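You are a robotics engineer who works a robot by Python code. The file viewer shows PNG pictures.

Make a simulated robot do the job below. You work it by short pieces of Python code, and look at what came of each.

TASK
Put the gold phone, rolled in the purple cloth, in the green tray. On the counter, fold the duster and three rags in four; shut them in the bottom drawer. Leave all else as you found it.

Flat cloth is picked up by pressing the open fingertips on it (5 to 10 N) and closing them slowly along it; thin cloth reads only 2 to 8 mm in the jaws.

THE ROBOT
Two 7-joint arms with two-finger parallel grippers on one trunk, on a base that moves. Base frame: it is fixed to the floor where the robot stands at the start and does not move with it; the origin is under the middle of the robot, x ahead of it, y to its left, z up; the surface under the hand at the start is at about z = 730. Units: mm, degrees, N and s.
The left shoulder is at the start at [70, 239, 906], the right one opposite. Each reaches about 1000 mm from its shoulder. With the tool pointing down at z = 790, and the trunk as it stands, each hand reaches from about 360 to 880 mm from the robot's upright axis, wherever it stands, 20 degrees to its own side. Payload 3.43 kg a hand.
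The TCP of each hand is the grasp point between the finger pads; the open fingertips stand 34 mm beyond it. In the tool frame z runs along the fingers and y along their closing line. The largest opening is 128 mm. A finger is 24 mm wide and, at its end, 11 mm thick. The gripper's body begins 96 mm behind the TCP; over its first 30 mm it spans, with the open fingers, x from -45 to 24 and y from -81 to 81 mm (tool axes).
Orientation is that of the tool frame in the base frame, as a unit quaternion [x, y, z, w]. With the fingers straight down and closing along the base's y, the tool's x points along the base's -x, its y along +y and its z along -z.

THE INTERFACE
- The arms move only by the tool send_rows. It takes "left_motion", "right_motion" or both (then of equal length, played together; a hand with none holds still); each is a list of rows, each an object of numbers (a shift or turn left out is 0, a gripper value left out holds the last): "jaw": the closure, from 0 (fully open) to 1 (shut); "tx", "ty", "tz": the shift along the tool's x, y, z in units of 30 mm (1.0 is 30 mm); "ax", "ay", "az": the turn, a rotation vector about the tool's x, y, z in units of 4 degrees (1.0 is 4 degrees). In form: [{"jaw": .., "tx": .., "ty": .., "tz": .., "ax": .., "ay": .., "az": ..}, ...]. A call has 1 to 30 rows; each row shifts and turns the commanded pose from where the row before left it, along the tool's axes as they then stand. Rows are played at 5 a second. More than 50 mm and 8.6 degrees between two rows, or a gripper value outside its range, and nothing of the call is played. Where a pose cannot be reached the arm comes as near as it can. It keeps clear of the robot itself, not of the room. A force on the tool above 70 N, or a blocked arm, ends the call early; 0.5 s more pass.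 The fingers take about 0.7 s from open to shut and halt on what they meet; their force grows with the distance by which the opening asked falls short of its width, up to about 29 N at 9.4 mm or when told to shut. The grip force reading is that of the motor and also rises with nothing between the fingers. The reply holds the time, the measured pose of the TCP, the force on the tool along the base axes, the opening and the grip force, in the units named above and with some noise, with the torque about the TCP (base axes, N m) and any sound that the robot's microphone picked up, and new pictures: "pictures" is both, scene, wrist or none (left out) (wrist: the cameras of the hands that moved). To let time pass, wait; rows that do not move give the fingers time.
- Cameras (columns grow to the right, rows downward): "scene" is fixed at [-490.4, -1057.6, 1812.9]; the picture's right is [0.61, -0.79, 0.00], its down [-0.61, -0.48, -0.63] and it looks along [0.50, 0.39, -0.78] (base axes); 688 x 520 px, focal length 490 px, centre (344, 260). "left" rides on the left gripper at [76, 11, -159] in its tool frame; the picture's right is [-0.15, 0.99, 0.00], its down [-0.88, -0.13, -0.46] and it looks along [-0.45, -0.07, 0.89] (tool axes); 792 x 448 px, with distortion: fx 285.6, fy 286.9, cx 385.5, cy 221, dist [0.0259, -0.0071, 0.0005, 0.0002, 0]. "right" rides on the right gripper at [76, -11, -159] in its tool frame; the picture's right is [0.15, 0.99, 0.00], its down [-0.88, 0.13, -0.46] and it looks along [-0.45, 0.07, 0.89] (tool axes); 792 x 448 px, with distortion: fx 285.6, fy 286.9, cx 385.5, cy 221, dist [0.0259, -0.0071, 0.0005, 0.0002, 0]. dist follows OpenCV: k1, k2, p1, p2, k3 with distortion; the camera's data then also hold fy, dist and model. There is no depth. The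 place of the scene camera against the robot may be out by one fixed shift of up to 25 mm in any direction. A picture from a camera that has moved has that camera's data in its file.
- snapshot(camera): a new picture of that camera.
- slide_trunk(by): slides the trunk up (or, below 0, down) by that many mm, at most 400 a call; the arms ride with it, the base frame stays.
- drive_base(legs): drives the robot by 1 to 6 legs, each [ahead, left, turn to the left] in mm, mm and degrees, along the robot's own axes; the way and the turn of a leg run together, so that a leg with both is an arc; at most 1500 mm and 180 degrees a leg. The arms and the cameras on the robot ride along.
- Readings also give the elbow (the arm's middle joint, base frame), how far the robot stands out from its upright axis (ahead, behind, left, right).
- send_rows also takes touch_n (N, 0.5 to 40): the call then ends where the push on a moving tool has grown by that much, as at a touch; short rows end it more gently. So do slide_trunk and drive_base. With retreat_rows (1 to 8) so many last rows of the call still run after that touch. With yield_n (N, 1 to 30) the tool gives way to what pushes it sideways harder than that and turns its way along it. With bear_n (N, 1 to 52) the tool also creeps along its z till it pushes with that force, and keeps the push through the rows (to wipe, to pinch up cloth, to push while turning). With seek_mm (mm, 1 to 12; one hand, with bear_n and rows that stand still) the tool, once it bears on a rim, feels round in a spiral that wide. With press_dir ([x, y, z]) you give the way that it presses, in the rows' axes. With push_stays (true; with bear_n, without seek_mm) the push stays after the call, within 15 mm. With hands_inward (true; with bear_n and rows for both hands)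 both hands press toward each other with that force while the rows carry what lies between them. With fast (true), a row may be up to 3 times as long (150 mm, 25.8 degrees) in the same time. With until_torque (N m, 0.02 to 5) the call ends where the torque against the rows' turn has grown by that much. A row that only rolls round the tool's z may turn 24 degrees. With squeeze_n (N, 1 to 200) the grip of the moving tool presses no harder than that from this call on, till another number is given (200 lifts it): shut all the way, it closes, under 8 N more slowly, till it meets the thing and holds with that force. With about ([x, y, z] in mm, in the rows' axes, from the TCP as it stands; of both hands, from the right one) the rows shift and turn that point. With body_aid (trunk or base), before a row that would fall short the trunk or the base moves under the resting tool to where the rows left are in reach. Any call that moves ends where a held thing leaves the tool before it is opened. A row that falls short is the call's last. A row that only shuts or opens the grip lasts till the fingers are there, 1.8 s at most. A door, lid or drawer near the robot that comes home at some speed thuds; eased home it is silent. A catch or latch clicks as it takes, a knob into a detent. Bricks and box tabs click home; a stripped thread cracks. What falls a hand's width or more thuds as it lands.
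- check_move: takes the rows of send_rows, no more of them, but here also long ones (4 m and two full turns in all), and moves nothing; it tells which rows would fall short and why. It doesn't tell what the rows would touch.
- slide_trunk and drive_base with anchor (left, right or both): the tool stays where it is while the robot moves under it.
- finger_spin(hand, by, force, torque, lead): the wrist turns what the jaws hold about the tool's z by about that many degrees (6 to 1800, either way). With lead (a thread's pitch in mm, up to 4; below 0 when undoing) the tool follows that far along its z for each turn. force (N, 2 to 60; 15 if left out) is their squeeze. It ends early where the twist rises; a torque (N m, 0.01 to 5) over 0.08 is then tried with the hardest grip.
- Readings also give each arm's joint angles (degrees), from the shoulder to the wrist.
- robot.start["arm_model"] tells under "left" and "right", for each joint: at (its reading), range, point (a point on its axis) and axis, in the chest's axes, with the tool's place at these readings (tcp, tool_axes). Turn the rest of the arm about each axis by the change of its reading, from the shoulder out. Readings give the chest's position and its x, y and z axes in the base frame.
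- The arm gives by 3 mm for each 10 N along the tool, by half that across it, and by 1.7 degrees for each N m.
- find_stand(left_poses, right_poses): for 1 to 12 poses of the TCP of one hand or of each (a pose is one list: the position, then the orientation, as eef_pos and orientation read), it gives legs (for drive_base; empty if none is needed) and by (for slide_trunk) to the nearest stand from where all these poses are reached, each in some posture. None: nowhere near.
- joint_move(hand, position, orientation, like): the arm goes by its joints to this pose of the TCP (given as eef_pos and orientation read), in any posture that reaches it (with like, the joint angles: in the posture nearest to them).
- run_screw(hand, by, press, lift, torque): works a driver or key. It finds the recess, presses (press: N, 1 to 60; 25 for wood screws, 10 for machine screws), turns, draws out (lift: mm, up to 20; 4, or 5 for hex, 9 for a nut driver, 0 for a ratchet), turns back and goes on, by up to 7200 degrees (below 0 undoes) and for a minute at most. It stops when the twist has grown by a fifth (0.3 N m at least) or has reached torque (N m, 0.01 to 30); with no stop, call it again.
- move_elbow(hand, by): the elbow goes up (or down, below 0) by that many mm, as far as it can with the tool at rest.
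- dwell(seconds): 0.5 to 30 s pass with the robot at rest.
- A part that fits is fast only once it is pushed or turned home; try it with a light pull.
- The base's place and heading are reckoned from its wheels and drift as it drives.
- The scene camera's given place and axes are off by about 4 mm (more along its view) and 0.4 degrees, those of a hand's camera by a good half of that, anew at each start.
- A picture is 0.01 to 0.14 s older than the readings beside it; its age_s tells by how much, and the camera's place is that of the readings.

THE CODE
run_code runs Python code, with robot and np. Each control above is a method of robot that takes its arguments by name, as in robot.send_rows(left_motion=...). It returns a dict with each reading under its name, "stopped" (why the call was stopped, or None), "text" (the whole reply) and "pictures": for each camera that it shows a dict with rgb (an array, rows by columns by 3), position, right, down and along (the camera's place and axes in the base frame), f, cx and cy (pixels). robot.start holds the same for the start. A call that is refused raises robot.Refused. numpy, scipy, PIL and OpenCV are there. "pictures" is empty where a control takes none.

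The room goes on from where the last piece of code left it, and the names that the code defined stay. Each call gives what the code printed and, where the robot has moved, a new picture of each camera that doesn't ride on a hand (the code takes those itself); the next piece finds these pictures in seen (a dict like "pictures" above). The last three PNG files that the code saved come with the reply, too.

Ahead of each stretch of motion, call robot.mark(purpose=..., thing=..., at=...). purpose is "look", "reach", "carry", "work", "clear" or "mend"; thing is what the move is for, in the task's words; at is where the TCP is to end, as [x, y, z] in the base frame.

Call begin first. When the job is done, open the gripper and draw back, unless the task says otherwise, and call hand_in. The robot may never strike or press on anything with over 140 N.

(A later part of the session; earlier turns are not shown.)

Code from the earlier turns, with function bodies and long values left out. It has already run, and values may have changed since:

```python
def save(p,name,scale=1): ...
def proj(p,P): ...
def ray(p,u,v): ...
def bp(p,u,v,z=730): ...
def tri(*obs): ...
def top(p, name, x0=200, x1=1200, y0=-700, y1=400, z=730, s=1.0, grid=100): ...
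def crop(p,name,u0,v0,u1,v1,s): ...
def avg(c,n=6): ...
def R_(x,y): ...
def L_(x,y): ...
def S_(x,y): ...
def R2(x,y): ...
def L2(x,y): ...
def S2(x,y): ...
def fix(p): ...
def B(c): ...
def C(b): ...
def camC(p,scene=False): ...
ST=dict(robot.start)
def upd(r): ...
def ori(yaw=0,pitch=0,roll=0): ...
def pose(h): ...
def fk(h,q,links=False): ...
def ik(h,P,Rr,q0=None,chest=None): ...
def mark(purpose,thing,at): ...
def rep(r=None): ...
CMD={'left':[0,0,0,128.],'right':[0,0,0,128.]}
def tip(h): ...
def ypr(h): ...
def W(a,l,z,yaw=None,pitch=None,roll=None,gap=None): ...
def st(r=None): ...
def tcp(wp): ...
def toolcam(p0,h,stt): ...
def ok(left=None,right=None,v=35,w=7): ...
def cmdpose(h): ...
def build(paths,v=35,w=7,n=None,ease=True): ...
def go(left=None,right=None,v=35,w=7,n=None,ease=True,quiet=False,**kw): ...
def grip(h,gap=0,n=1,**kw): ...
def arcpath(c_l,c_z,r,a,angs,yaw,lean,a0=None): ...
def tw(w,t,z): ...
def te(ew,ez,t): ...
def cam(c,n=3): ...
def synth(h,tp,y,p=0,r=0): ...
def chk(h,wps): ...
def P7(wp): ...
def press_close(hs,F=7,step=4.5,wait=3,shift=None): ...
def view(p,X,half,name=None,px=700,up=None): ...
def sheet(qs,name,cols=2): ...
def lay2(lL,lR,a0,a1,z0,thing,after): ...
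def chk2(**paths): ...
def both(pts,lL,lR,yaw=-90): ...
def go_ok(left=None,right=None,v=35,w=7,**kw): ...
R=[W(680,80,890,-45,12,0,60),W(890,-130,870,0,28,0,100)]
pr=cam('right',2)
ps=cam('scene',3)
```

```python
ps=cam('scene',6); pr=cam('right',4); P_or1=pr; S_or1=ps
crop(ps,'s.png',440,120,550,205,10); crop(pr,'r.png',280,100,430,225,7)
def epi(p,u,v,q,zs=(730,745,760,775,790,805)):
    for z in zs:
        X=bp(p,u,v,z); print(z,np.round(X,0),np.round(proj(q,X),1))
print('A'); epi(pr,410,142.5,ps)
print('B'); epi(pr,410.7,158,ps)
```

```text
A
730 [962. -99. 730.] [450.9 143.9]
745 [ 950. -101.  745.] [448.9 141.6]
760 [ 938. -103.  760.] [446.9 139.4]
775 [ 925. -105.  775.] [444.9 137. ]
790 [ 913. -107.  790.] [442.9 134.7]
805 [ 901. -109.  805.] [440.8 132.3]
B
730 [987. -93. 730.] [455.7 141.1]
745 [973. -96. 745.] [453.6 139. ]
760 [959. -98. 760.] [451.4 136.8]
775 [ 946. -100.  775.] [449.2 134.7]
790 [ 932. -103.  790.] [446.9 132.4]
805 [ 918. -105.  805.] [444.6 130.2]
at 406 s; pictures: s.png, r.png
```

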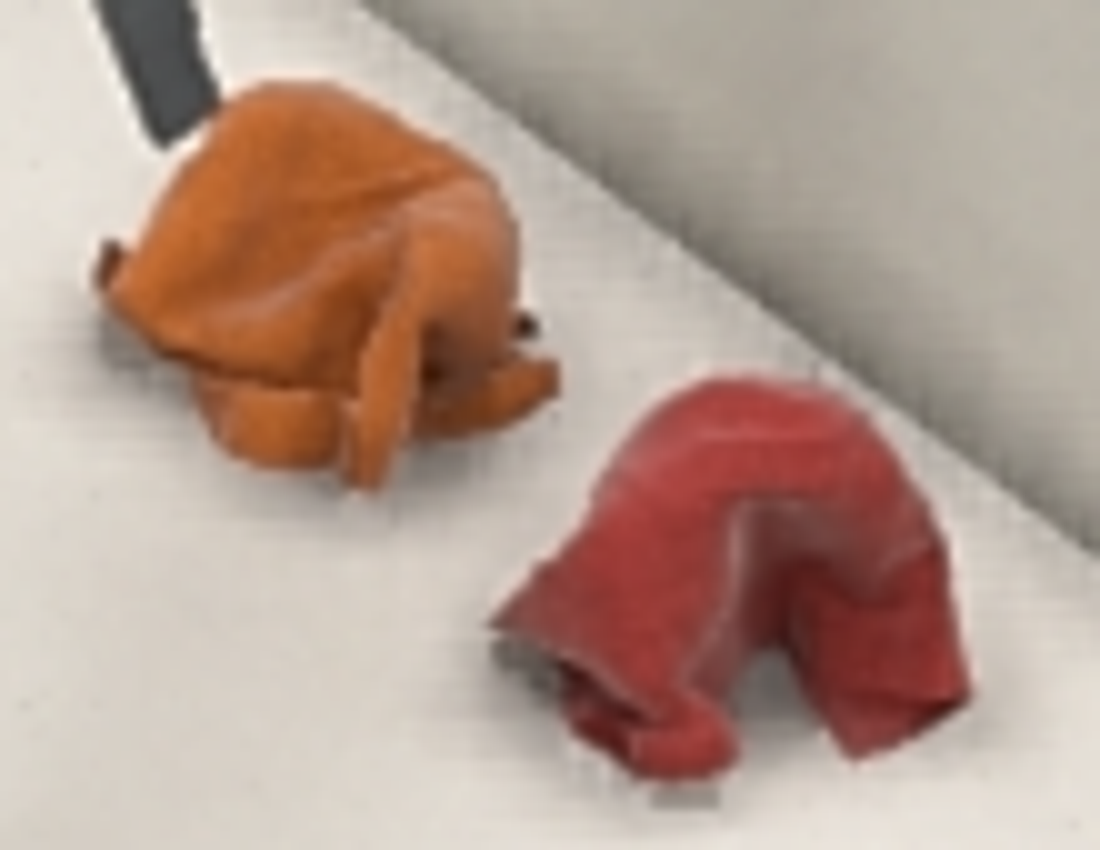

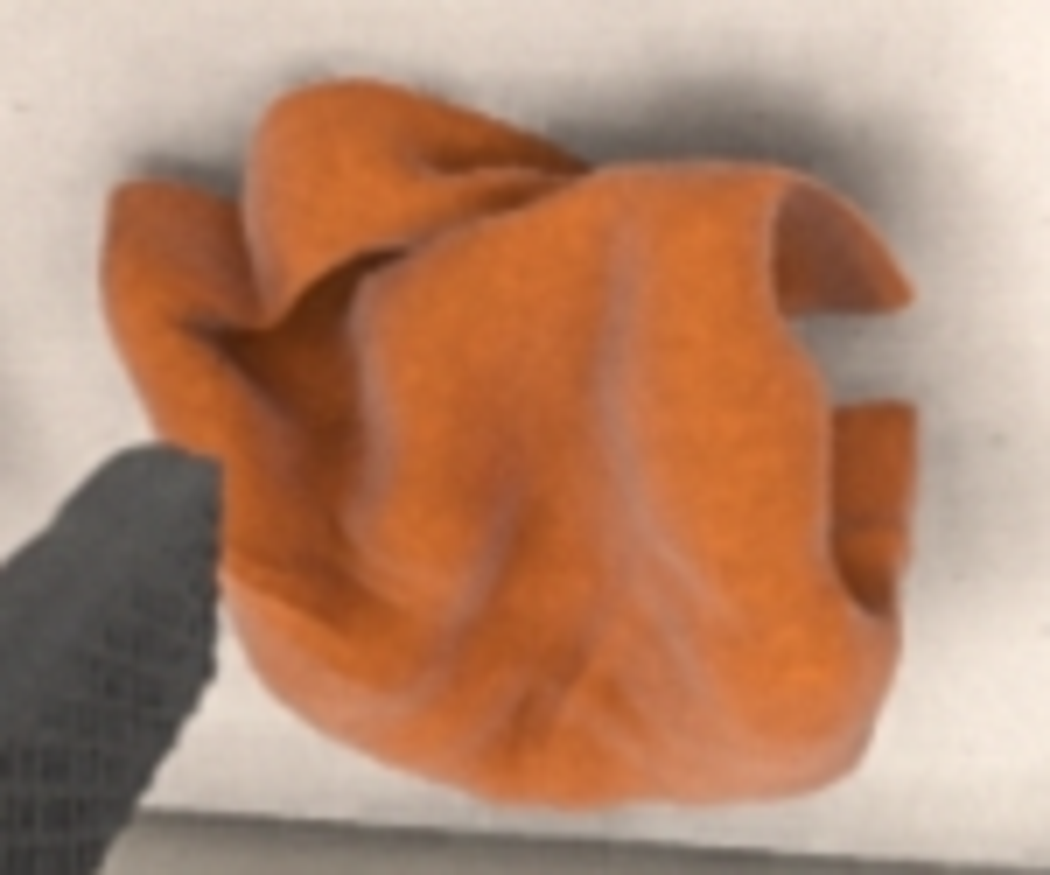

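```python
print({k:(v if k not in('pictures','text') else '...') for k,v in ST.items()} if isinstance(ST,dict) else ST)
print('front bend'); epi(pr,391.5,125.5,ps,zs=(735,745,755,765,775))
print('roof1'); epi(pr,390.5,142,ps,zs=(755,765,775,785,795))
print('roof2'); epi(pr,398,157,ps,zs=(765,775,785,795,805))
print('roof3'); epi(pr,400,183,ps,zs=(775,785,795,805,815,825))
print(pr['position'])
```

```text
{'stopped': None, 'text': '...', 't': 406.2, 'left_eef_pos': [713.7, 247.6, 895.2], 'left_orientation': [0.849, 0.528, 0.001, -0.003], 'left_contact_force': [0.0, -0.4, -0.8], 'left_moment': [0.06, -0.02, -0.01], 'left_finger_gap': 33.5, 'left_gripper_force': 0.1, 'left_joint angles': [117.7, 66.0, -84.2, 120.7, 116.7, -110.3, -30.2], 'left_elbow': [659.0, 556.0, 1004.0], 'right_eef_pos': [726.0, -505.5, 901.9], 'right_orientation': [0.221, 0.944, -0.059, 0.238], 'right_contact_force': [-1.7, -0.2, 1.5], 'right_moment': [0.04, -0.13, 0.08], 'right_finger_gap': 100.2, 'right_gripper_force': 0.1, 'right_joint angles': [106.4, 41.3, -84.8, 81.4, -99.0, 86.1, -139.6], 'right_elbow': [307.0, -512.0, 1006.0], 'trunk travel left (down, up)': [-386.0, 554.0], 'robot x, y, heading': [165.4, 109.0, -26.0], 'stands out': [800.0, 300.0, 690.0, 570.0], 'chest position': [168.9, 108.3, 905.6], 'chest axes': [[0.8994, -0.4371, -0.0038], [0.4371, 0.8994, -0.0004], [0.0036, -0.0013, 1.0]], 'pictures': '...', 'arm_model': {'left': {'at': [120.16, 10.25, -95.6, 76.54, 118.8, -96.81, 66.6], 'range': [[-66.0, 170.0], [-23.0, 147.0], [-147.0, 147.0], [2.0, 144.0], [-164.0, 164.0], [-115.0, 115.0], [-172.0, 172.0]], 'point': [[66.6, 164.6, 0.4], [66.6, 240.8, 0.3], [175.7, 263.7, 64.2], [436.9, 285.4, 213.5], [504.8, 200.4, 242.5], [595.0, -8.1, 270.5], [595.3, -8.2, 215.5]], 'axis': [[0.0,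 -1.0, 0.0015], [-0.5057, 0.0013, 0.8627], [-0.8489, -0.1787, -0.4974], [0.4883, 0.0947, -0.8675], [-0.3942, 0.9108, -0.1224], [-0.9175, -0.3977, -0.0045], [-0.0057, 0.0018, 1.0]], 'slides': [False, False, False, False, False, False, False], 'tcp': [596.3, -8.5, 34.5], 'tool_axes': [[-1.0, -0.0006, -0.0057], [-0.0006, 1.0, -0.0018], [0.0057, -0.0018, -1.0]]}, 'right': {'at': [128.93, 61.77, -101.28, 127.67, -61.6, 97.36, -114.14], 'range': [[-66.0, 170.0], [-23.0, 147.0], [-147.0, 147.0], [2.0, 144.0], [-164.0, 164.0], [-115.0, 115.0], [-172.0, 172.0]], 'point': [[66.6, -162.0, 0.8], [66.6, -238.1, 1.0], [113.7, -351.3, 39.5], [249.6, -600.2, 142.3], [318.5, -516.2, 171.6], [410.9, -308.8, 200.9], [411.3, -309.0, 145.9]], 'axis': [[0.0, -1.0, 0.0015], [0.6313, -0.0011, -0.7755], [0.3668, -0.8807, 0.2999], [-0.4854, 0.0938, 0.8692], [0.4041, 0.9057, 0.1279], [-0.9129, 0.4082, -0.0066], [0.0059, -0.003, -1.0]], 'slides': [False, False, False, False, False, False, False], 'tcp': [412.3, -309.5, -35.1], 'tool_axes': [[-1.0, -0.0009, -0.0059], [-0.0009, 1.0, -0.003], [0.0059, -0.003, -1.0]]}}, "left joints allow a turn about the tool's z of": [140.0, -210.0], "right joints allow a turn about the tool's z of": [320.0, -30.0], 'left_mean force': [-0.02, -0.95, -0.81], 'right_mean force': [1.21, 0.78, 7.01], 'stopped in row 4 (right hand)': "the force on the tool changed by as much as was asked; the commanded pose now lies on the row's line, as far along as the tool got", 'stopped in row 3 (right hand)': "the force on the tool changed by as much as was asked; the commanded pose now lies on the row's line, as far along as the tool got", 'right hand out of reach, approached as far as the arm can': 'row 1 (row 1: joint 2, 6 at its end (1 is at the shoulder); short by 9.0 mm and 1.0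 degrees)'}
front bend
735 [ 939. -125.  735.] [449.5 148.8]
745 [ 931. -125.  745.] [448.2 147.1]
755 [ 924. -126.  755.] [446.9 145.4]
765 [ 916. -126.  765.] [445.6 143.7]
775 [ 909. -127.  775.] [444.3 142. ]
roof1
755 [ 945. -124.  755.] [451.9 143.4]
765 [ 937. -124.  765.] [450.4 141.7]
775 [ 929. -125.  775.] [448.9 140. ]
785 [ 920. -125.  785.] [447.4 138.4]
795 [ 912. -126.  795.] [445.9 136.6]
roof2
765 [ 956. -113.  765.] [453.3 138.3]
775 [ 947. -114.  775.] [451.7 136.8]
785 [ 938. -115.  785.] [450.1 135.2]
795 [ 929. -116.  795.] [448.5 133.6]
805 [ 919. -117.  805.] [446.8 132. ]
roof3
775 [ 987. -105.  775.] [460.  132.2]
785 [ 976. -106.  785.] [458.1 130.8]
795 [ 965. -108.  795.] [456.2 129.4]
805 [ 954. -109.  805.] [454.2 128. ]
815 [ 943. -111.  815.] [452.3 126.6]
825 [ 932. -112.  825.] [450.2 125.1]
[ 735.  -137.4 1006.9]
at 406 s; pictures: none, as the robot has not moved
```

```python
mark('reach','orange rag (corner)',(946,-128,738))
R=[W(925,-128,790,0,30,0,52),W(946,-128,741,0,30,0,48)]
go_ok(right=R,v=25)
pr=cam('right',2); crop(pr,'r0.png',280,80,500,260,4)
r=press_close(['right'],F=6,step=6,wait=2,shift={'right':(1,0)})
pr=cam('right',2); crop(pr,'r.png',280,80,500,260,4)
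```

```text
left tip [528.9 539.3 861.3] ypr [-89.8  -0.2   0.3] F [ 0.5 -0.3 -0.9] gap 33.5 gf 0.1 q [118, 66, -84, 121, 117, -110, -30] el [ 343.  791. 1004.]
right tip [ 945.4 -125.9  741.1] ypr [ 0.  29.6  0.3] F [-1.4 -0.9  1.9] gap 47.3 gf 0.1 q [95, 39, -87, 77, -106, 73, -140] el [ 526. -308.  938.]
took 13.2
left tip [528.8 539.5 861.3] ypr [-89.8  -0.2   0.3] F [ 0.5 -0.5 -0.9] gap 33.5 gf 0.1 q [118, 66, -84, 121, 117, -110, -30] el [ 344.  791. 1004.]
right tip [ 949.  -126.1  738.4] ypr [-0.  30.1  0.1] F [-1.5 -2.   6.9] gap 3.9 gf 29.5 q [95, 39, -87, 76, -107, 72, -140] el [ 526. -307.  936.]
at 422 s; pictures: scene, r0.png, r.png
```

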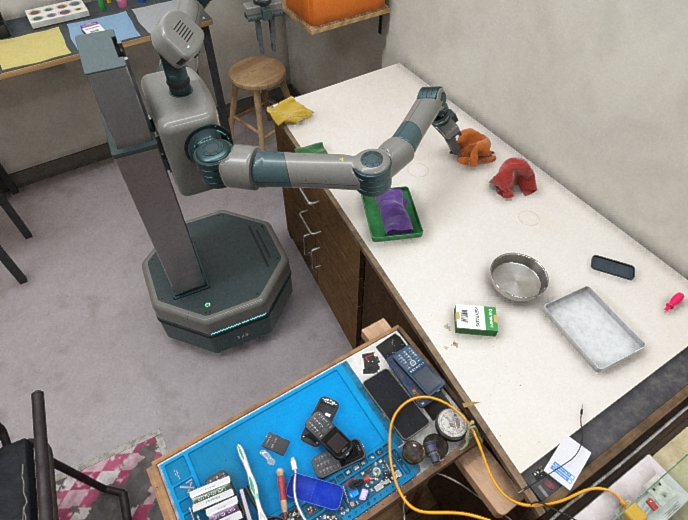

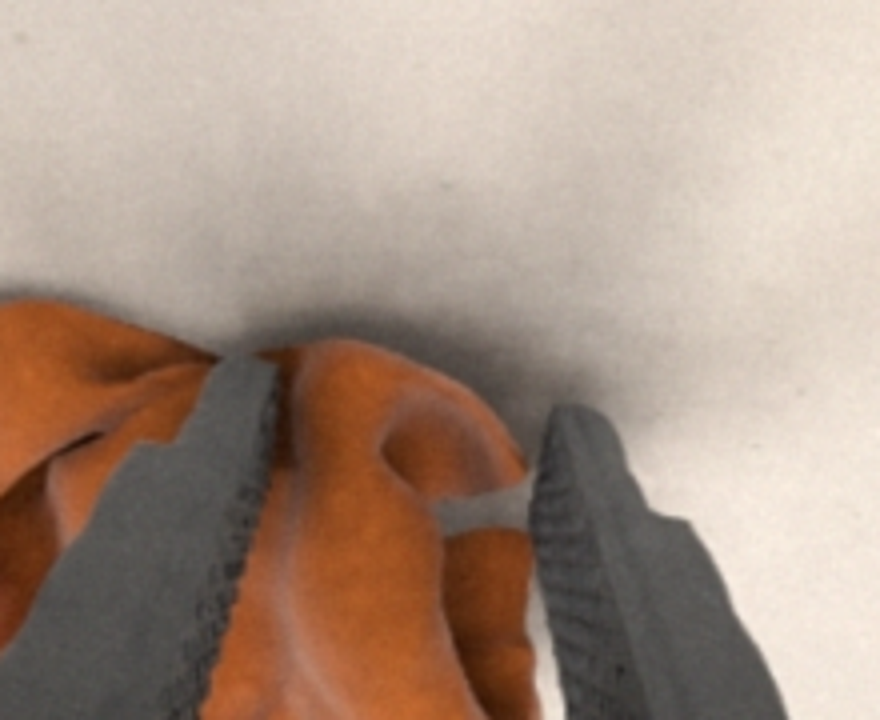

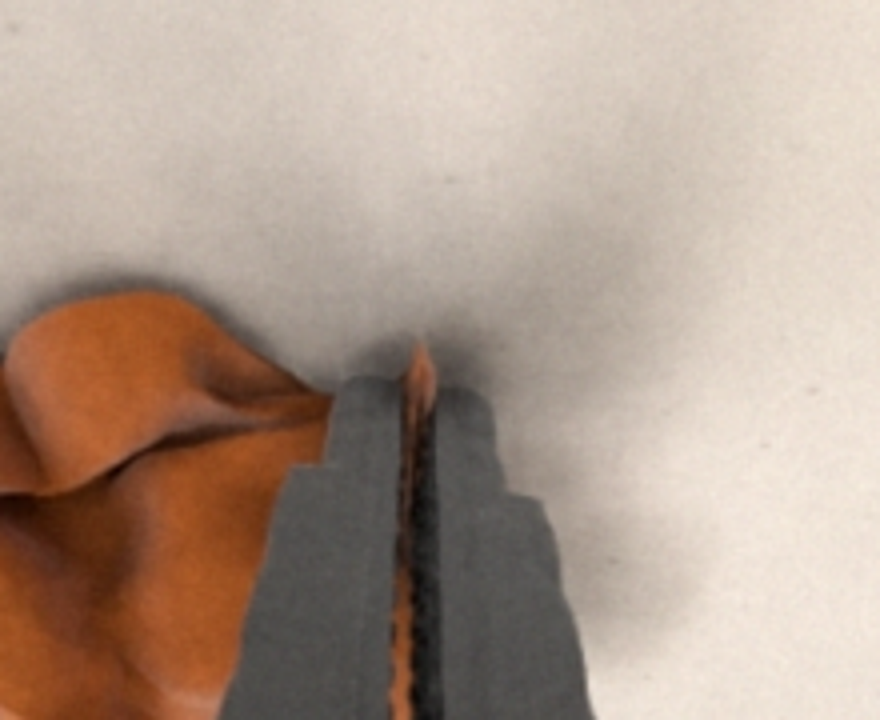

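```python
mark('carry','orange rag',(800,40,1070))
R=[W(940,-118,790,0,30,0,0),W(905,-70,900,0,30,0,0),W(850,0,1010,0,30,0,0),W(810,40,1070,0,32,0,0)]
go_ok(right=R,v=35)
ps=cam('scene',4); pr=cam('right',2)
view(ps,(810,40,920),230,'s.png',px=900); save(pr,'r.png',1.5)
```

```text
left tip [529.1 539.8 861. ] ypr [-89.8  -0.1   0.2] F [ 1.  -0.6 -0.6] gap 33.5 gf 0.1 q [118, 66, -84, 121, 117, -110, -30] el [ 344.  791. 1004.]
right tip [ 809.7   39.8 1070.8] ypr [ 0.4 31.6  0.1] F [-1.6 -1.1  1.2] gap 3.8 gf 29.3 q [122, 24, -78, 77, -92, 102, -127] el [ 512. -208. 1128.]
at 427 s; pictures: scene, s.png, r.png
```

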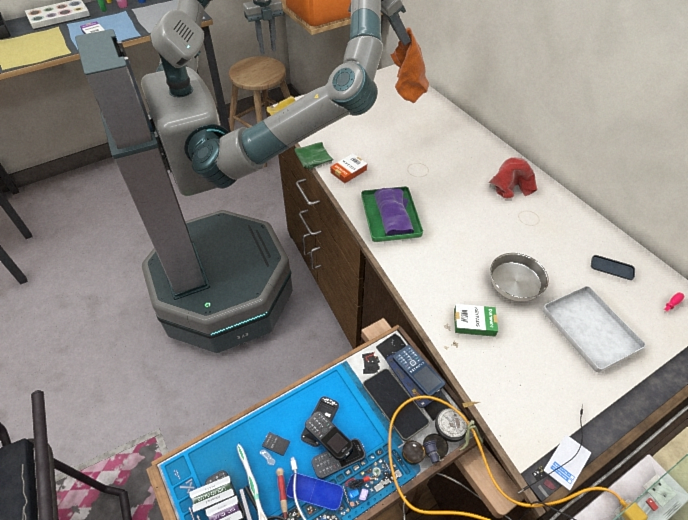

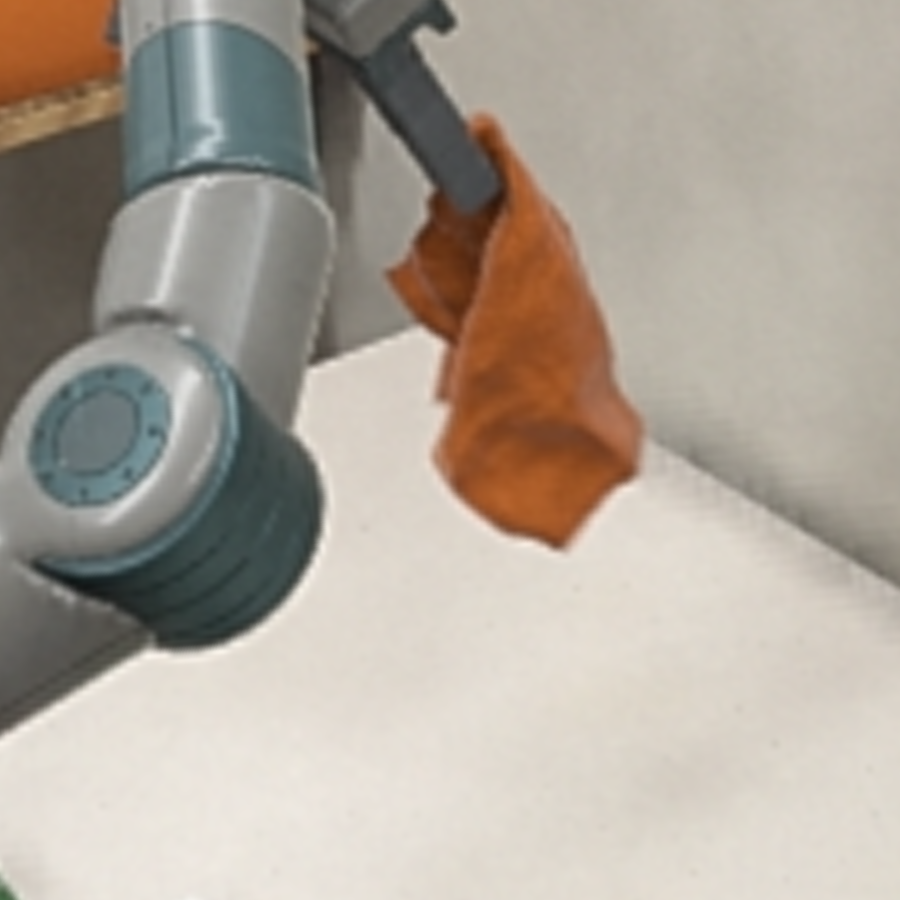

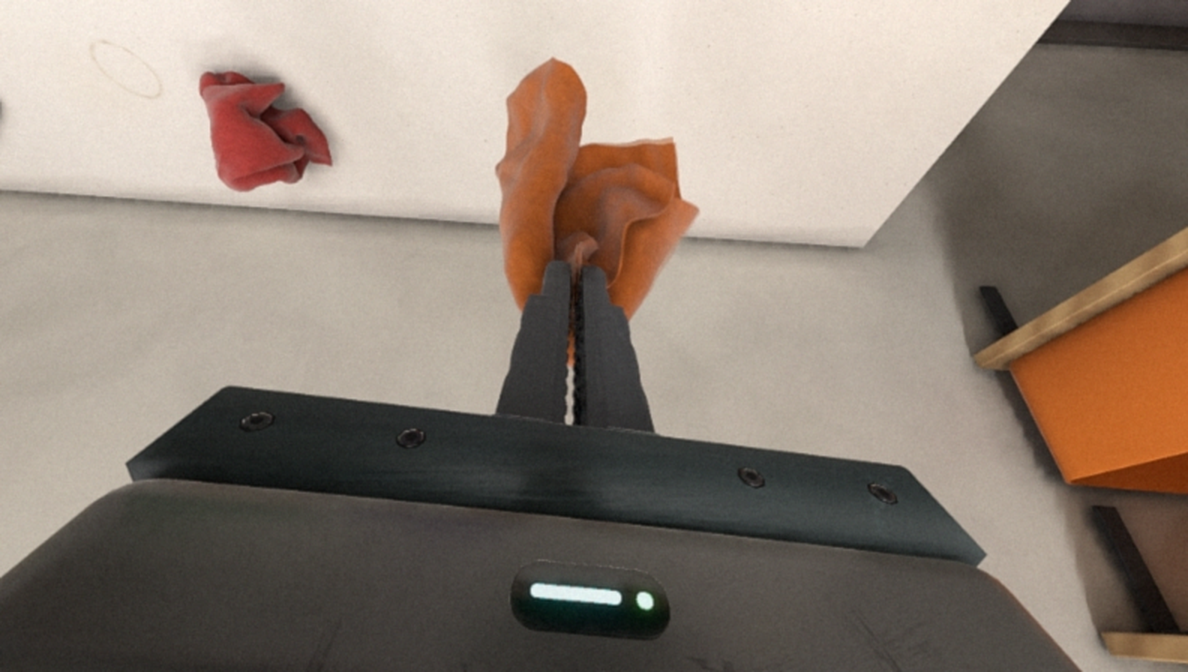

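```python
from scipy.spatial.transform import Rotation as Rot
from scipy.optimize import least_squares
o=ori(0,0,0); print(type(o)); 
def M(o): return o.as_matrix() if hasattr(o,'as_matrix') else np.array(o)
for a in [(0,0,0),(0,30,0),(-90,30,0),(0,30,-30),(-45,50,-40)]: print(a,np.round(M(ori(*a)),2).tolist())
pr=cam('right',4); ps=cam('scene',6); P_or2=pr; S_or2=ps
crop(ps,'s.png',380,15,445,110,10); crop(pr,'r.png',310,25,480,230,5)
print('c1'); epi(pr,448.5,92.5,ps,zs=(850,880,910,940,970))
print('c2'); epi(pr,465.5,139.5,ps,zs=(850,880,910,940,970,1000))
print('c3'); epi(pr,368.5,38.7,ps,zs=(850,880,910,940,970))
print('c4'); epi(pr,331,112,ps,zs=(850,880,910,940,970))
```

```text
<class 'scipy.spatial.transform._rotation.Rotation'>
(0, 0, 0) [[-1.0, 0.0, 0.0], [0.0, 1.0, 0.0], [0.0, 0.0, -1.0]]
(0, 30, 0) [[-0.87, 0.0, 0.5], [0.0, 1.0, 0.0], [-0.5, 0.0, -0.87]]
(-90, 30, 0) [[-0.0, 0.87, 0.5], [1.0, 0.0, 0.0], [-0.0, 0.5, -0.87]]
(0, 30, -30) [[-0.87, -0.0, 0.5], [-0.25, 0.87, -0.43], [-0.43, -0.5, -0.75]]
(-45, 50, -40) [[-0.45, 0.45, 0.77], [0.19, 0.89, -0.41], [-0.87, -0.04, -0.49]]
c1
850 [870. 115. 850.] [400.   88.2]
880 [851. 108. 880.] [396.9  82.7]
910 [831. 101. 910.] [393.7  77.1]
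940 [812.  93. 940.] [390.4  71.1]
970 [792.  86. 970.] [386.9  65. ]
c2
850 [941. 166. 850.] [410.4  76.4]
880 [916. 154. 880.] [406.7  71.9]
910 [890. 142. 910.] [402.8  67.1]
940 [864. 130. 940.] [398.8  62.2]
970 [839. 119. 970.] [394.5  57. ]
1000 [ 813.  107. 1000.] [390.1  51.6]
c3
850 [822.   6. 850.] [403.9 108.2]
880 [807.   8. 880.] [400.4 101. ]
910 [791.  10. 910.] [396.8  93.7]
940 [776.  12. 940.] [393.   86.1]
970 [761.  14. 970.] [389.2  78.2]
c4
850 [930. -41. 850.] [439.1 107.3]
880 [906. -35. 880.] [433.1 100.3]
910 [881. -28. 910.] [426.9  93. ]
940 [856. -22. 940.] [420.4  85.4]
970 [832. -16. 970.] [413.8  77.6]
at 427 s; pictures: s.png, r.png
```

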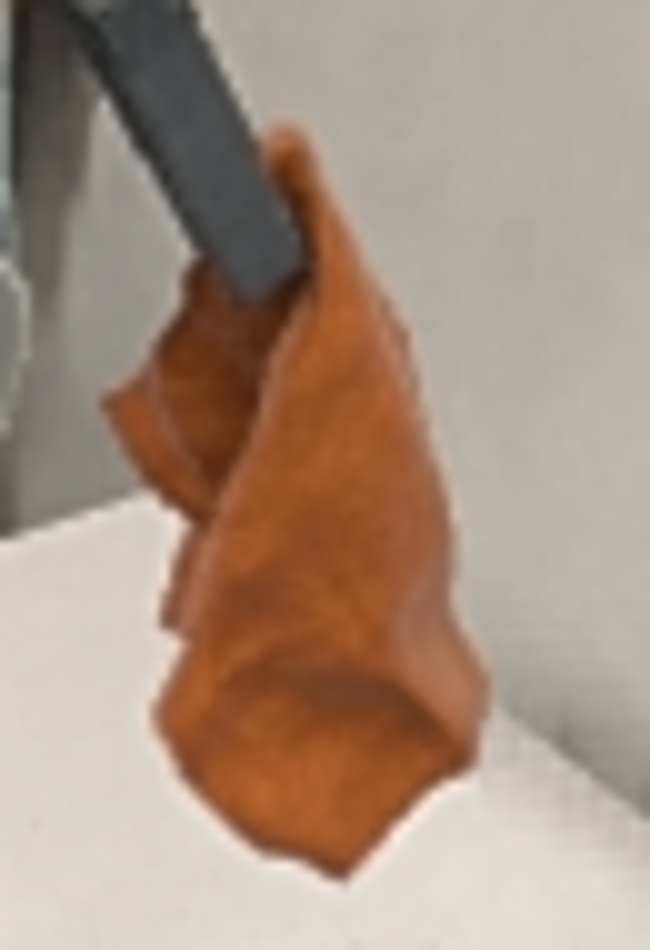

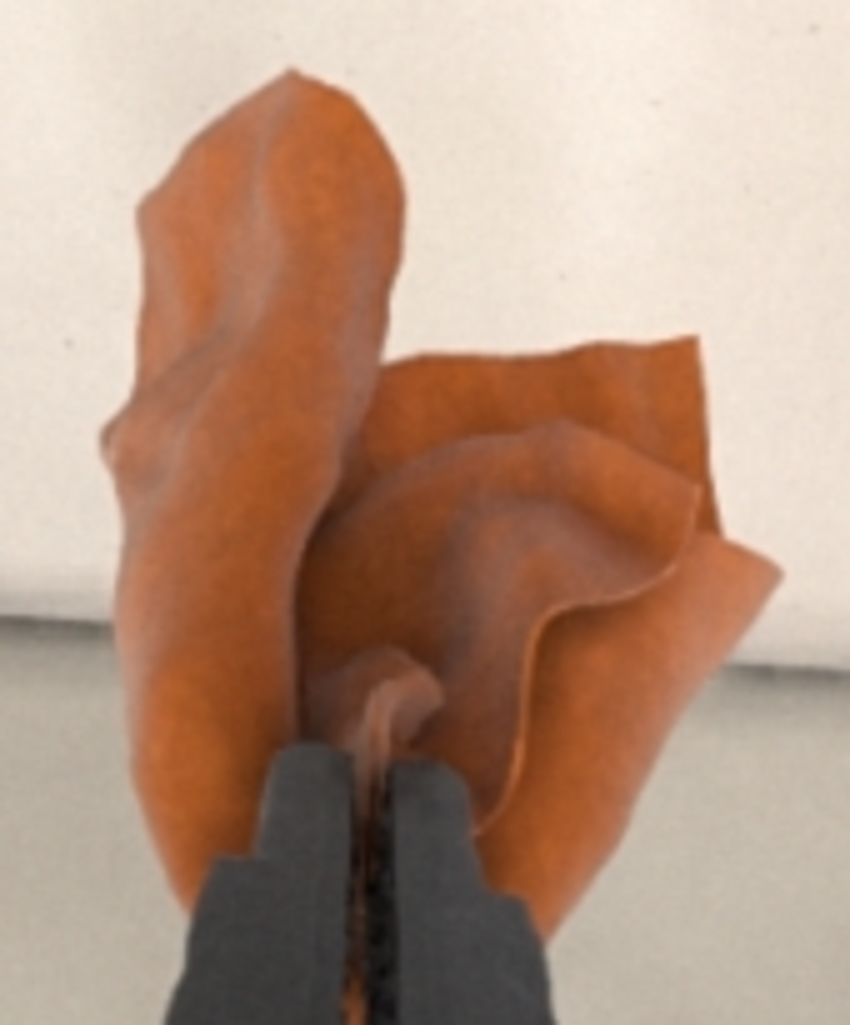

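```python
def azl(psi,lean,spin=0,seed=None):
    Rt=Rot.from_euler('z',psi,degrees=True)*ori(spin,lean,0)
    f=lambda x:(ori(*x)*Rt.inv()).as_rotvec()
    s=least_squares(f,seed if seed is not None else [psi+spin,lean*np.cos(np.radians(psi))*0.8,lean*np.sin(np.radians(psi))*0.9])
    assert s.cost<1e-8
    return tuple(np.round(s.x,2))
print(azl(-42,70),azl(-60,35))
print('c5'); epi(pr,449.6,122.4,ps,zs=(940,970,985,1000,1020))
L=[W(590,400,930,*azl(-60,35),45),W(715,205,1000,*azl(-42,70),55)]
print(ok(left=L))
```

```text
(np.float64(-69.2), np.float64(44.29), np.float64(-61.46)) (np.float64(-64.69), np.float64(16.67), np.float64(-31.23))
c5
940 [845. 105. 940.] [397.4  67. ]
970 [822.  97. 970.] [393.3  61.3]
985 [810.  92. 985.] [391.2  58.4]
1000 [ 798.   88. 1000.] [389.   55.4]
1020 [ 783.   82. 1020.] [386.   51.3]
True
at 427 s; pictures: scene
```

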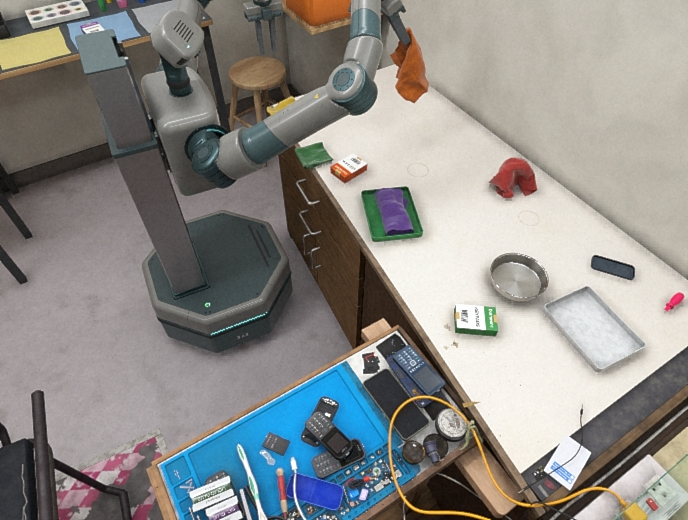

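```python
mark('reach','orange rag (corner)',(715,205,1000))
go_ok(left=L,v=35)
pl=cam('left',3); pr=cam('right',3); ps=cam('scene',4)
save(pl,'l.png',1.5); view(pl,(815,60,975),150,'l2.png',px=900)
```

```text
left tip [ 715.   205.  1000.5] ypr [-69.2  44.1 -61.4] F [ 0.3 -1.3  0.7] gap 55.6 gf 0.1 q [111, 46, -82, 128, 62, -51, 59] el [ 462.  700. 1027.]
right tip [ 809.5   38.3 1069.9] ypr [ 0.4 31.6  0.1] F [-1.3 -1.5  1. ] gap 3.8 gf 29.2 q [122, 24, -78, 78, -92, 102, -126] el [ 511. -209. 1128.]
at 431 s; pictures: scene, l.png, l2.png
```

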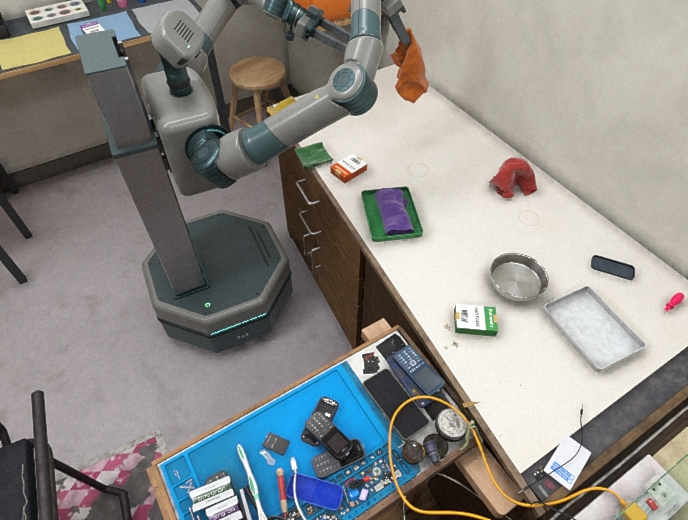

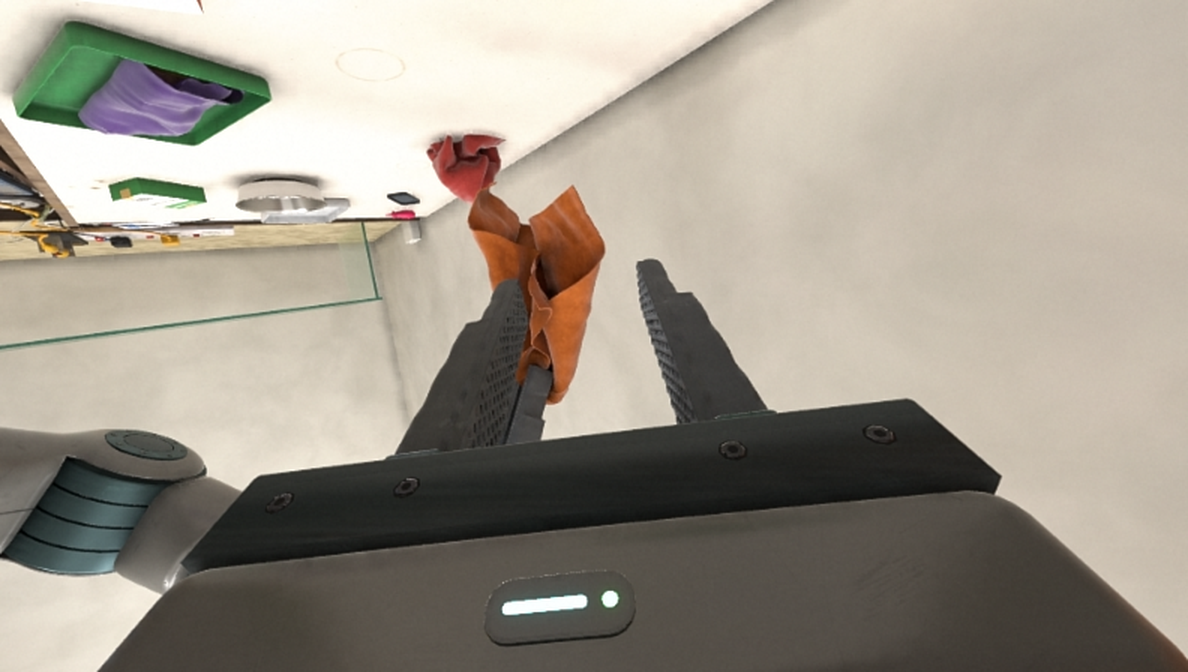

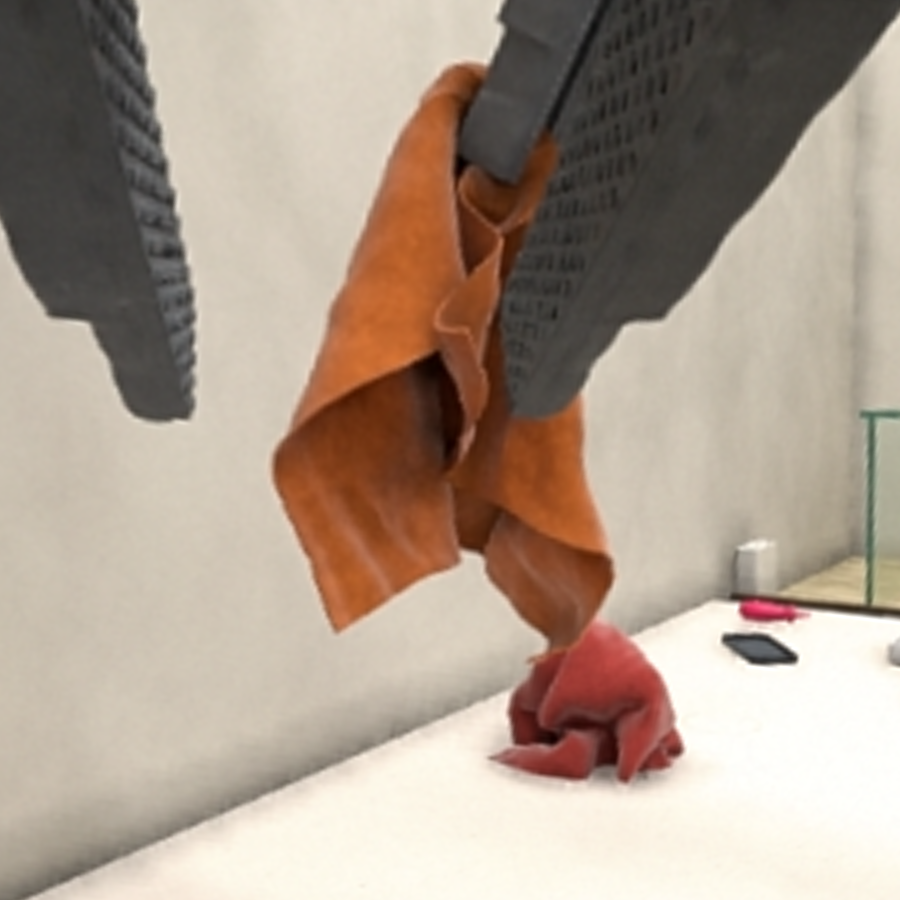

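```python
crop(pl,'l.png',295,110,425,280,6); crop(pr,'r.png',310,25,480,230,5)
print('c1',tri((pl,382.3,123.5),(pr,449.2,92.4)))
for nm,(u,v) in dict(c2=(466.5,139.5),c5=(449.6,122.4)).items():
    print(nm); epi(pr,u,v,pl,zs=(970,985,1000,1015))
```

```text
c1 (array([827.7, 100. , 917.9]), [1.6156936089533926, 1.8849652867977518])
c2
970 [839. 119. 970.] [403.8 163.4]
985 [826. 113. 985.] [394.8 177.1]
1000 [ 813.  107. 1000.] [385.6 191.1]
1015 [ 800.  101. 1015.] [376.3 205.2]
c5
970 [822.  96. 970.] [381.1 166.8]
985 [810.  92. 985.] [373.5 180.2]
1000 [ 798.   87. 1000.] [365.8 193.8]
1015 [ 787.   83. 1015.] [358.  207.6]
at 431 s; pictures: l.png, r.png
```

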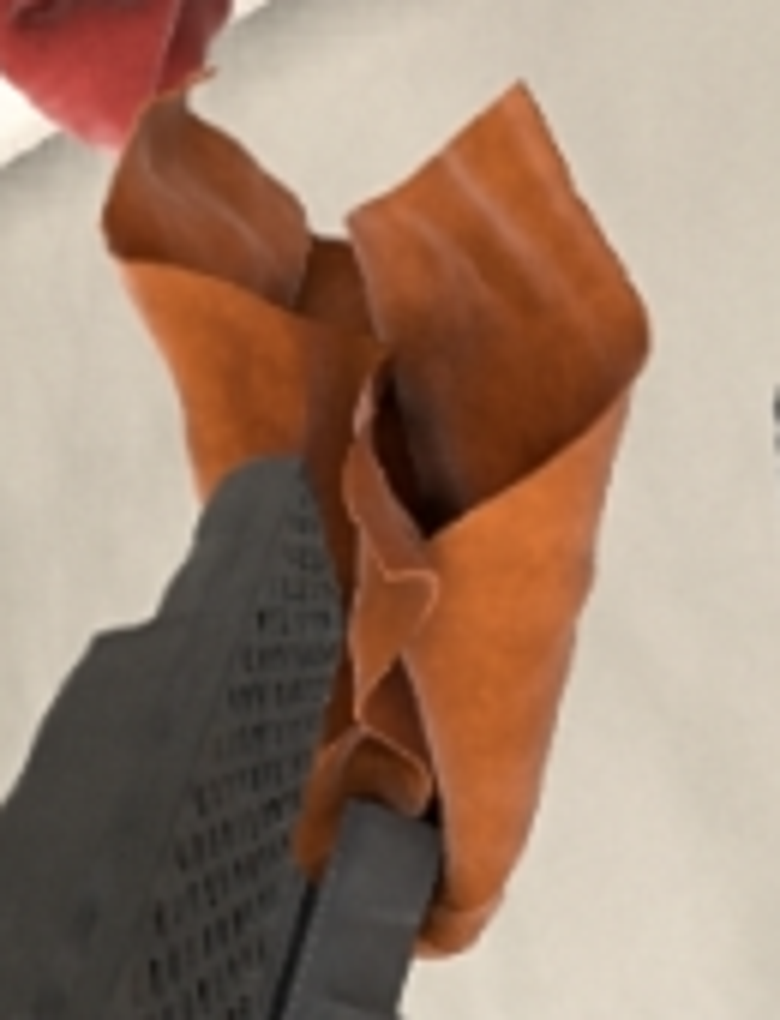

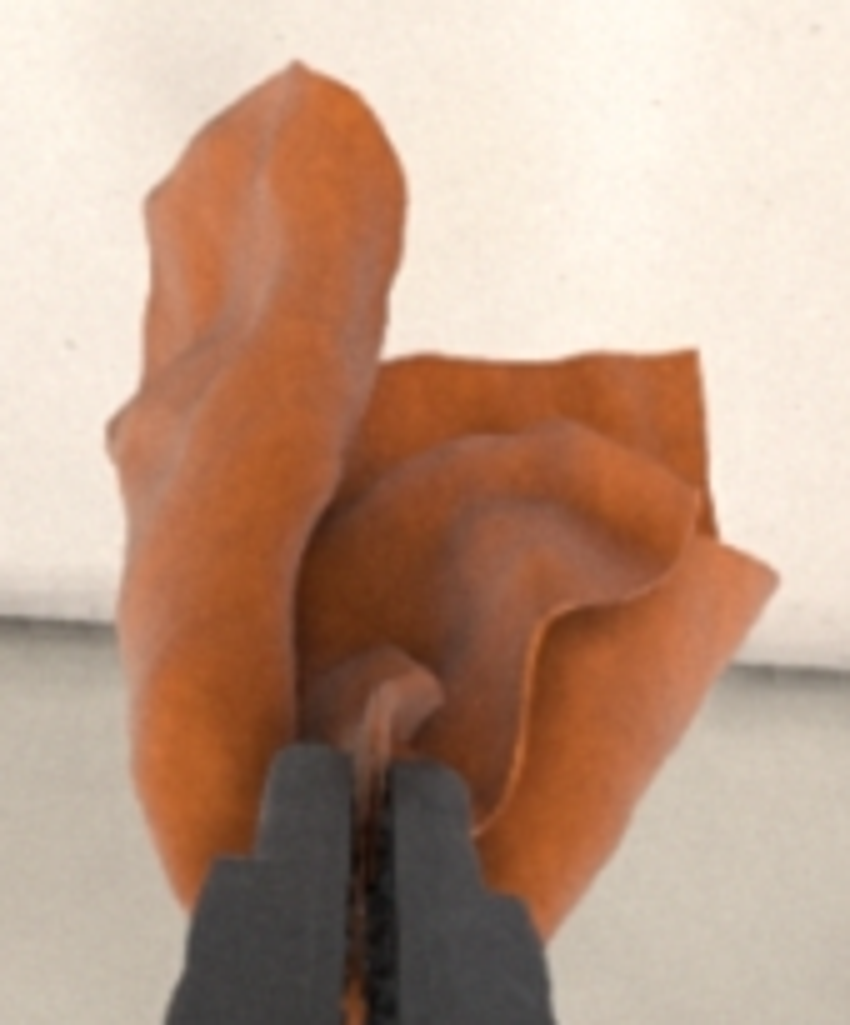

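```python
mark('reach','orange rag (corner)',(783,80,947))
L=[W(745,150,965,*azl(-62,82),50),W(783,82,947,*azl(-78,89),46)]
R=[W(795,8,1076,0,32,0,0),W(780,-22,1080,0,32,0,0)]
print(L)
go_ok(left=L,right=R,v=25)
pl=cam('left',3); pr=cam('right',3)
crop(pl,'l.png',260,60,520,290,4); crop(pr,'r.png',310,25,560,230,4)
```

```text
[[745, 150, 965, np.float64(-85.77), np.float64(27.7), np.float64(-80.96), 50], [783, 82, 947, np.float64(-89.79), np.float64(12.0), np.float64(-88.98), 46]]
left tip [783.8  81.3 947.2] ypr [-89.8  12.1 -89.2] F [ 0.6 -1.8  0.4] gap 45.4 gf 0.0 q [116, 29, -122, 97, 63, 28, 45] el [ 524.  598. 1059.]
right tip [ 780.5  -22.1 1079.9] ypr [-0.3 32.2 -0.1] F [-1.  -1.3  1.7] gap 3.8 gf 28.8 q [125, 32, -80, 84, -89, 102, -127] el [ 480. -264. 1130.]
at 436 s; pictures: scene, l.png, r.png
```

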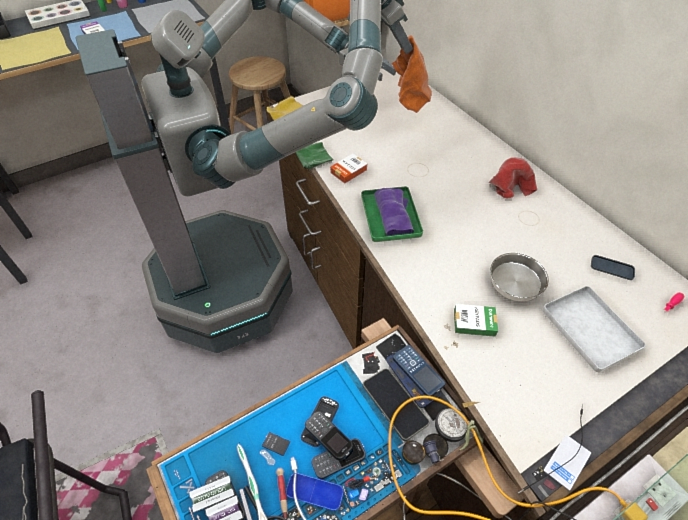

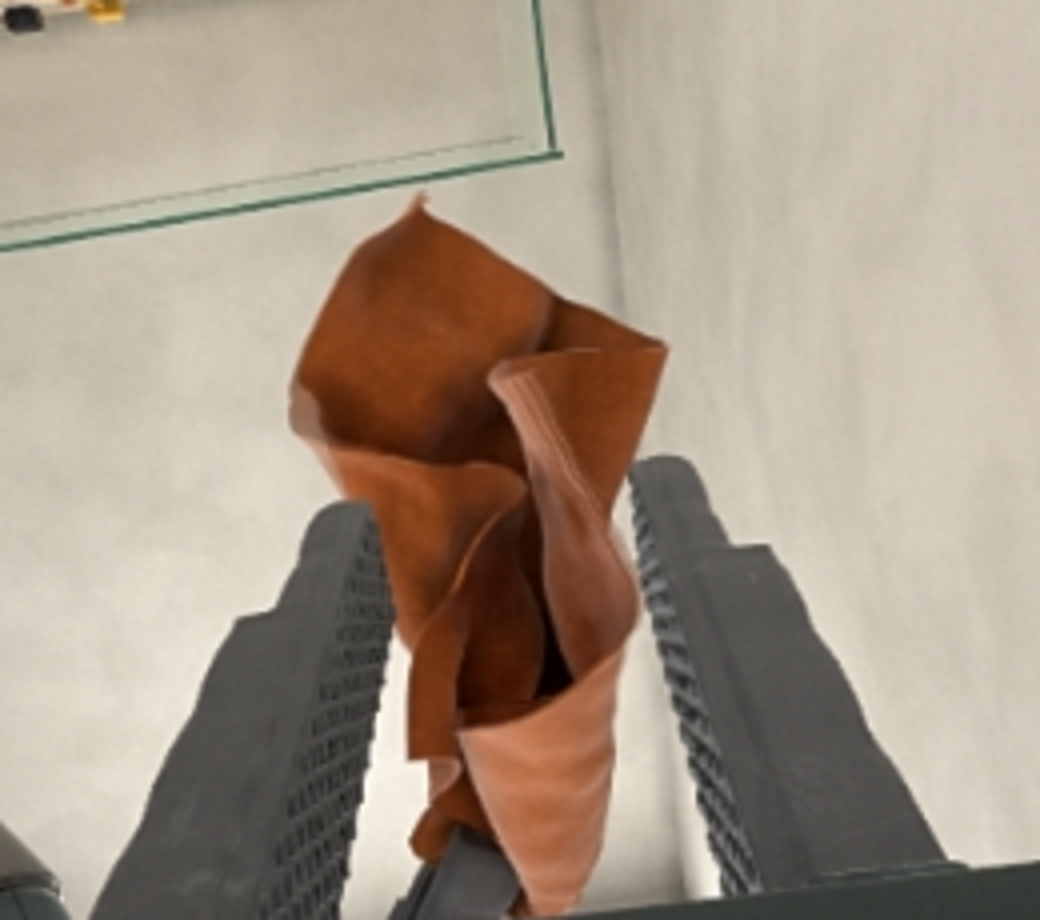

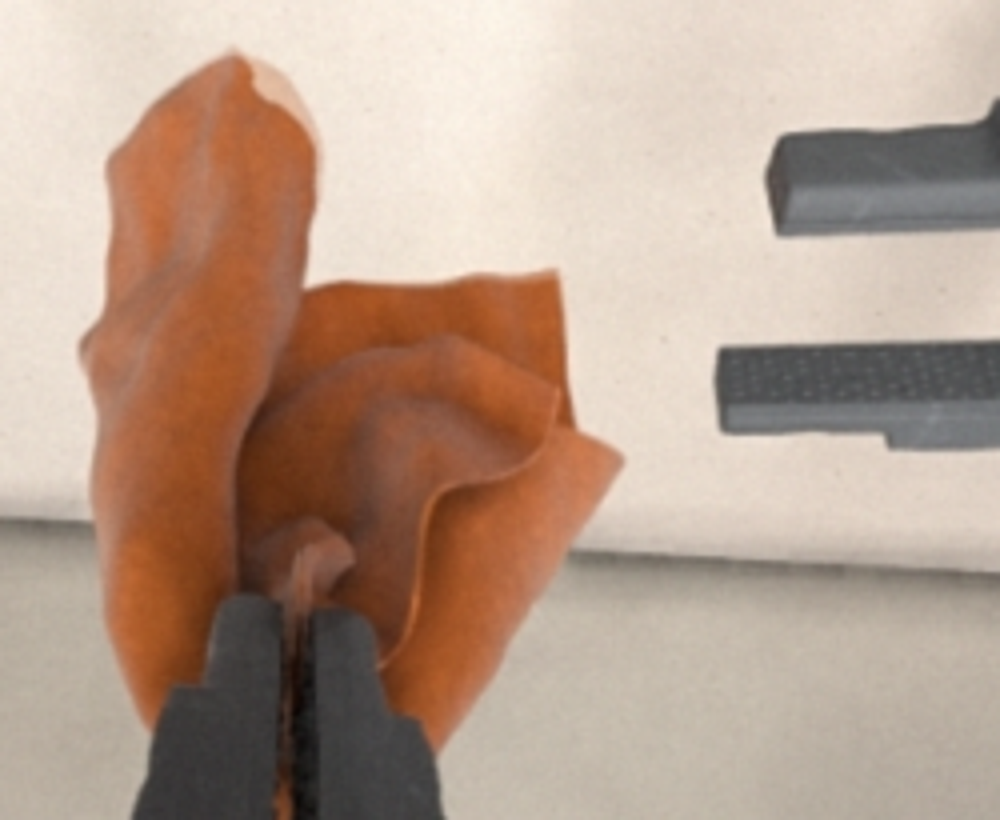

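```python
c,e=tri((pl,393.3,153),(pr,449,92.8)); b,e2=tri((pl,419.5,212),(pr,466,139.5)); print(c,e,b,e2)
T=c+np.array([0,-19,19]); print(T)
if abs(T[0]-797)<14 and abs(T[1]-22)<14:
    o=azl(-78,89)
    mark('reach','orange rag (corner)',T)
    go_ok(left=[W(T[0]-4,T[1]+25,T[2],*o,44),W(*T,*o,40)],v=18)
    grip('left',0,2)
    st()
pl=cam('left',2); pr=cam('right',2)
crop(pl,'l.png',260,60,520,290,4); crop(pr,'r.png',310,25,560,230,4)
```

```text
[802.1  39.9 927.3] [1.867706729874956, 1.6170371718739678] [815.   59.8 976.9] [0.11013404682386217, 0.07939433816879728]
[802.1  20.9 946.3]
left tip [801.4  21.1 946.8] ypr [-89.7  12.  -89. ] F [ 0.3 -2.3  0.1] gap 39.4 gf 0.2 q [114, 21, -120, 90, 65, 26, 44] el [ 548.  544. 1055.]
right tip [ 780.6  -22.5 1079.9] ypr [-0.3 32.2 -0.1] F [-1.4 -1.   1.6] gap 3.8 gf 28.9 q [125, 32, -80, 84, -89, 102, -127] el [ 480. -265. 1130.]
left gap 2.0 gf 29.2 None
left tip [801.7  21.2 946.9] ypr [-89.6  12.  -89. ] F [-0.  -2.   0.2] gap 2.0 gf 29.2 q [114, 21, -120, 90, 65, 27, 44] el [ 548.  544. 1055.]
right tip [ 780.6  -22.4 1079.9] ypr [-0.3 32.2 -0.1] F [-1.3 -1.3  1.6] gap 3.8 gf 28.8 q [125, 32, -80, 84, -89, 102, -127] el [ 480. -265. 1131.]
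at 439 s; pictures: scene, l.png, r.png
```

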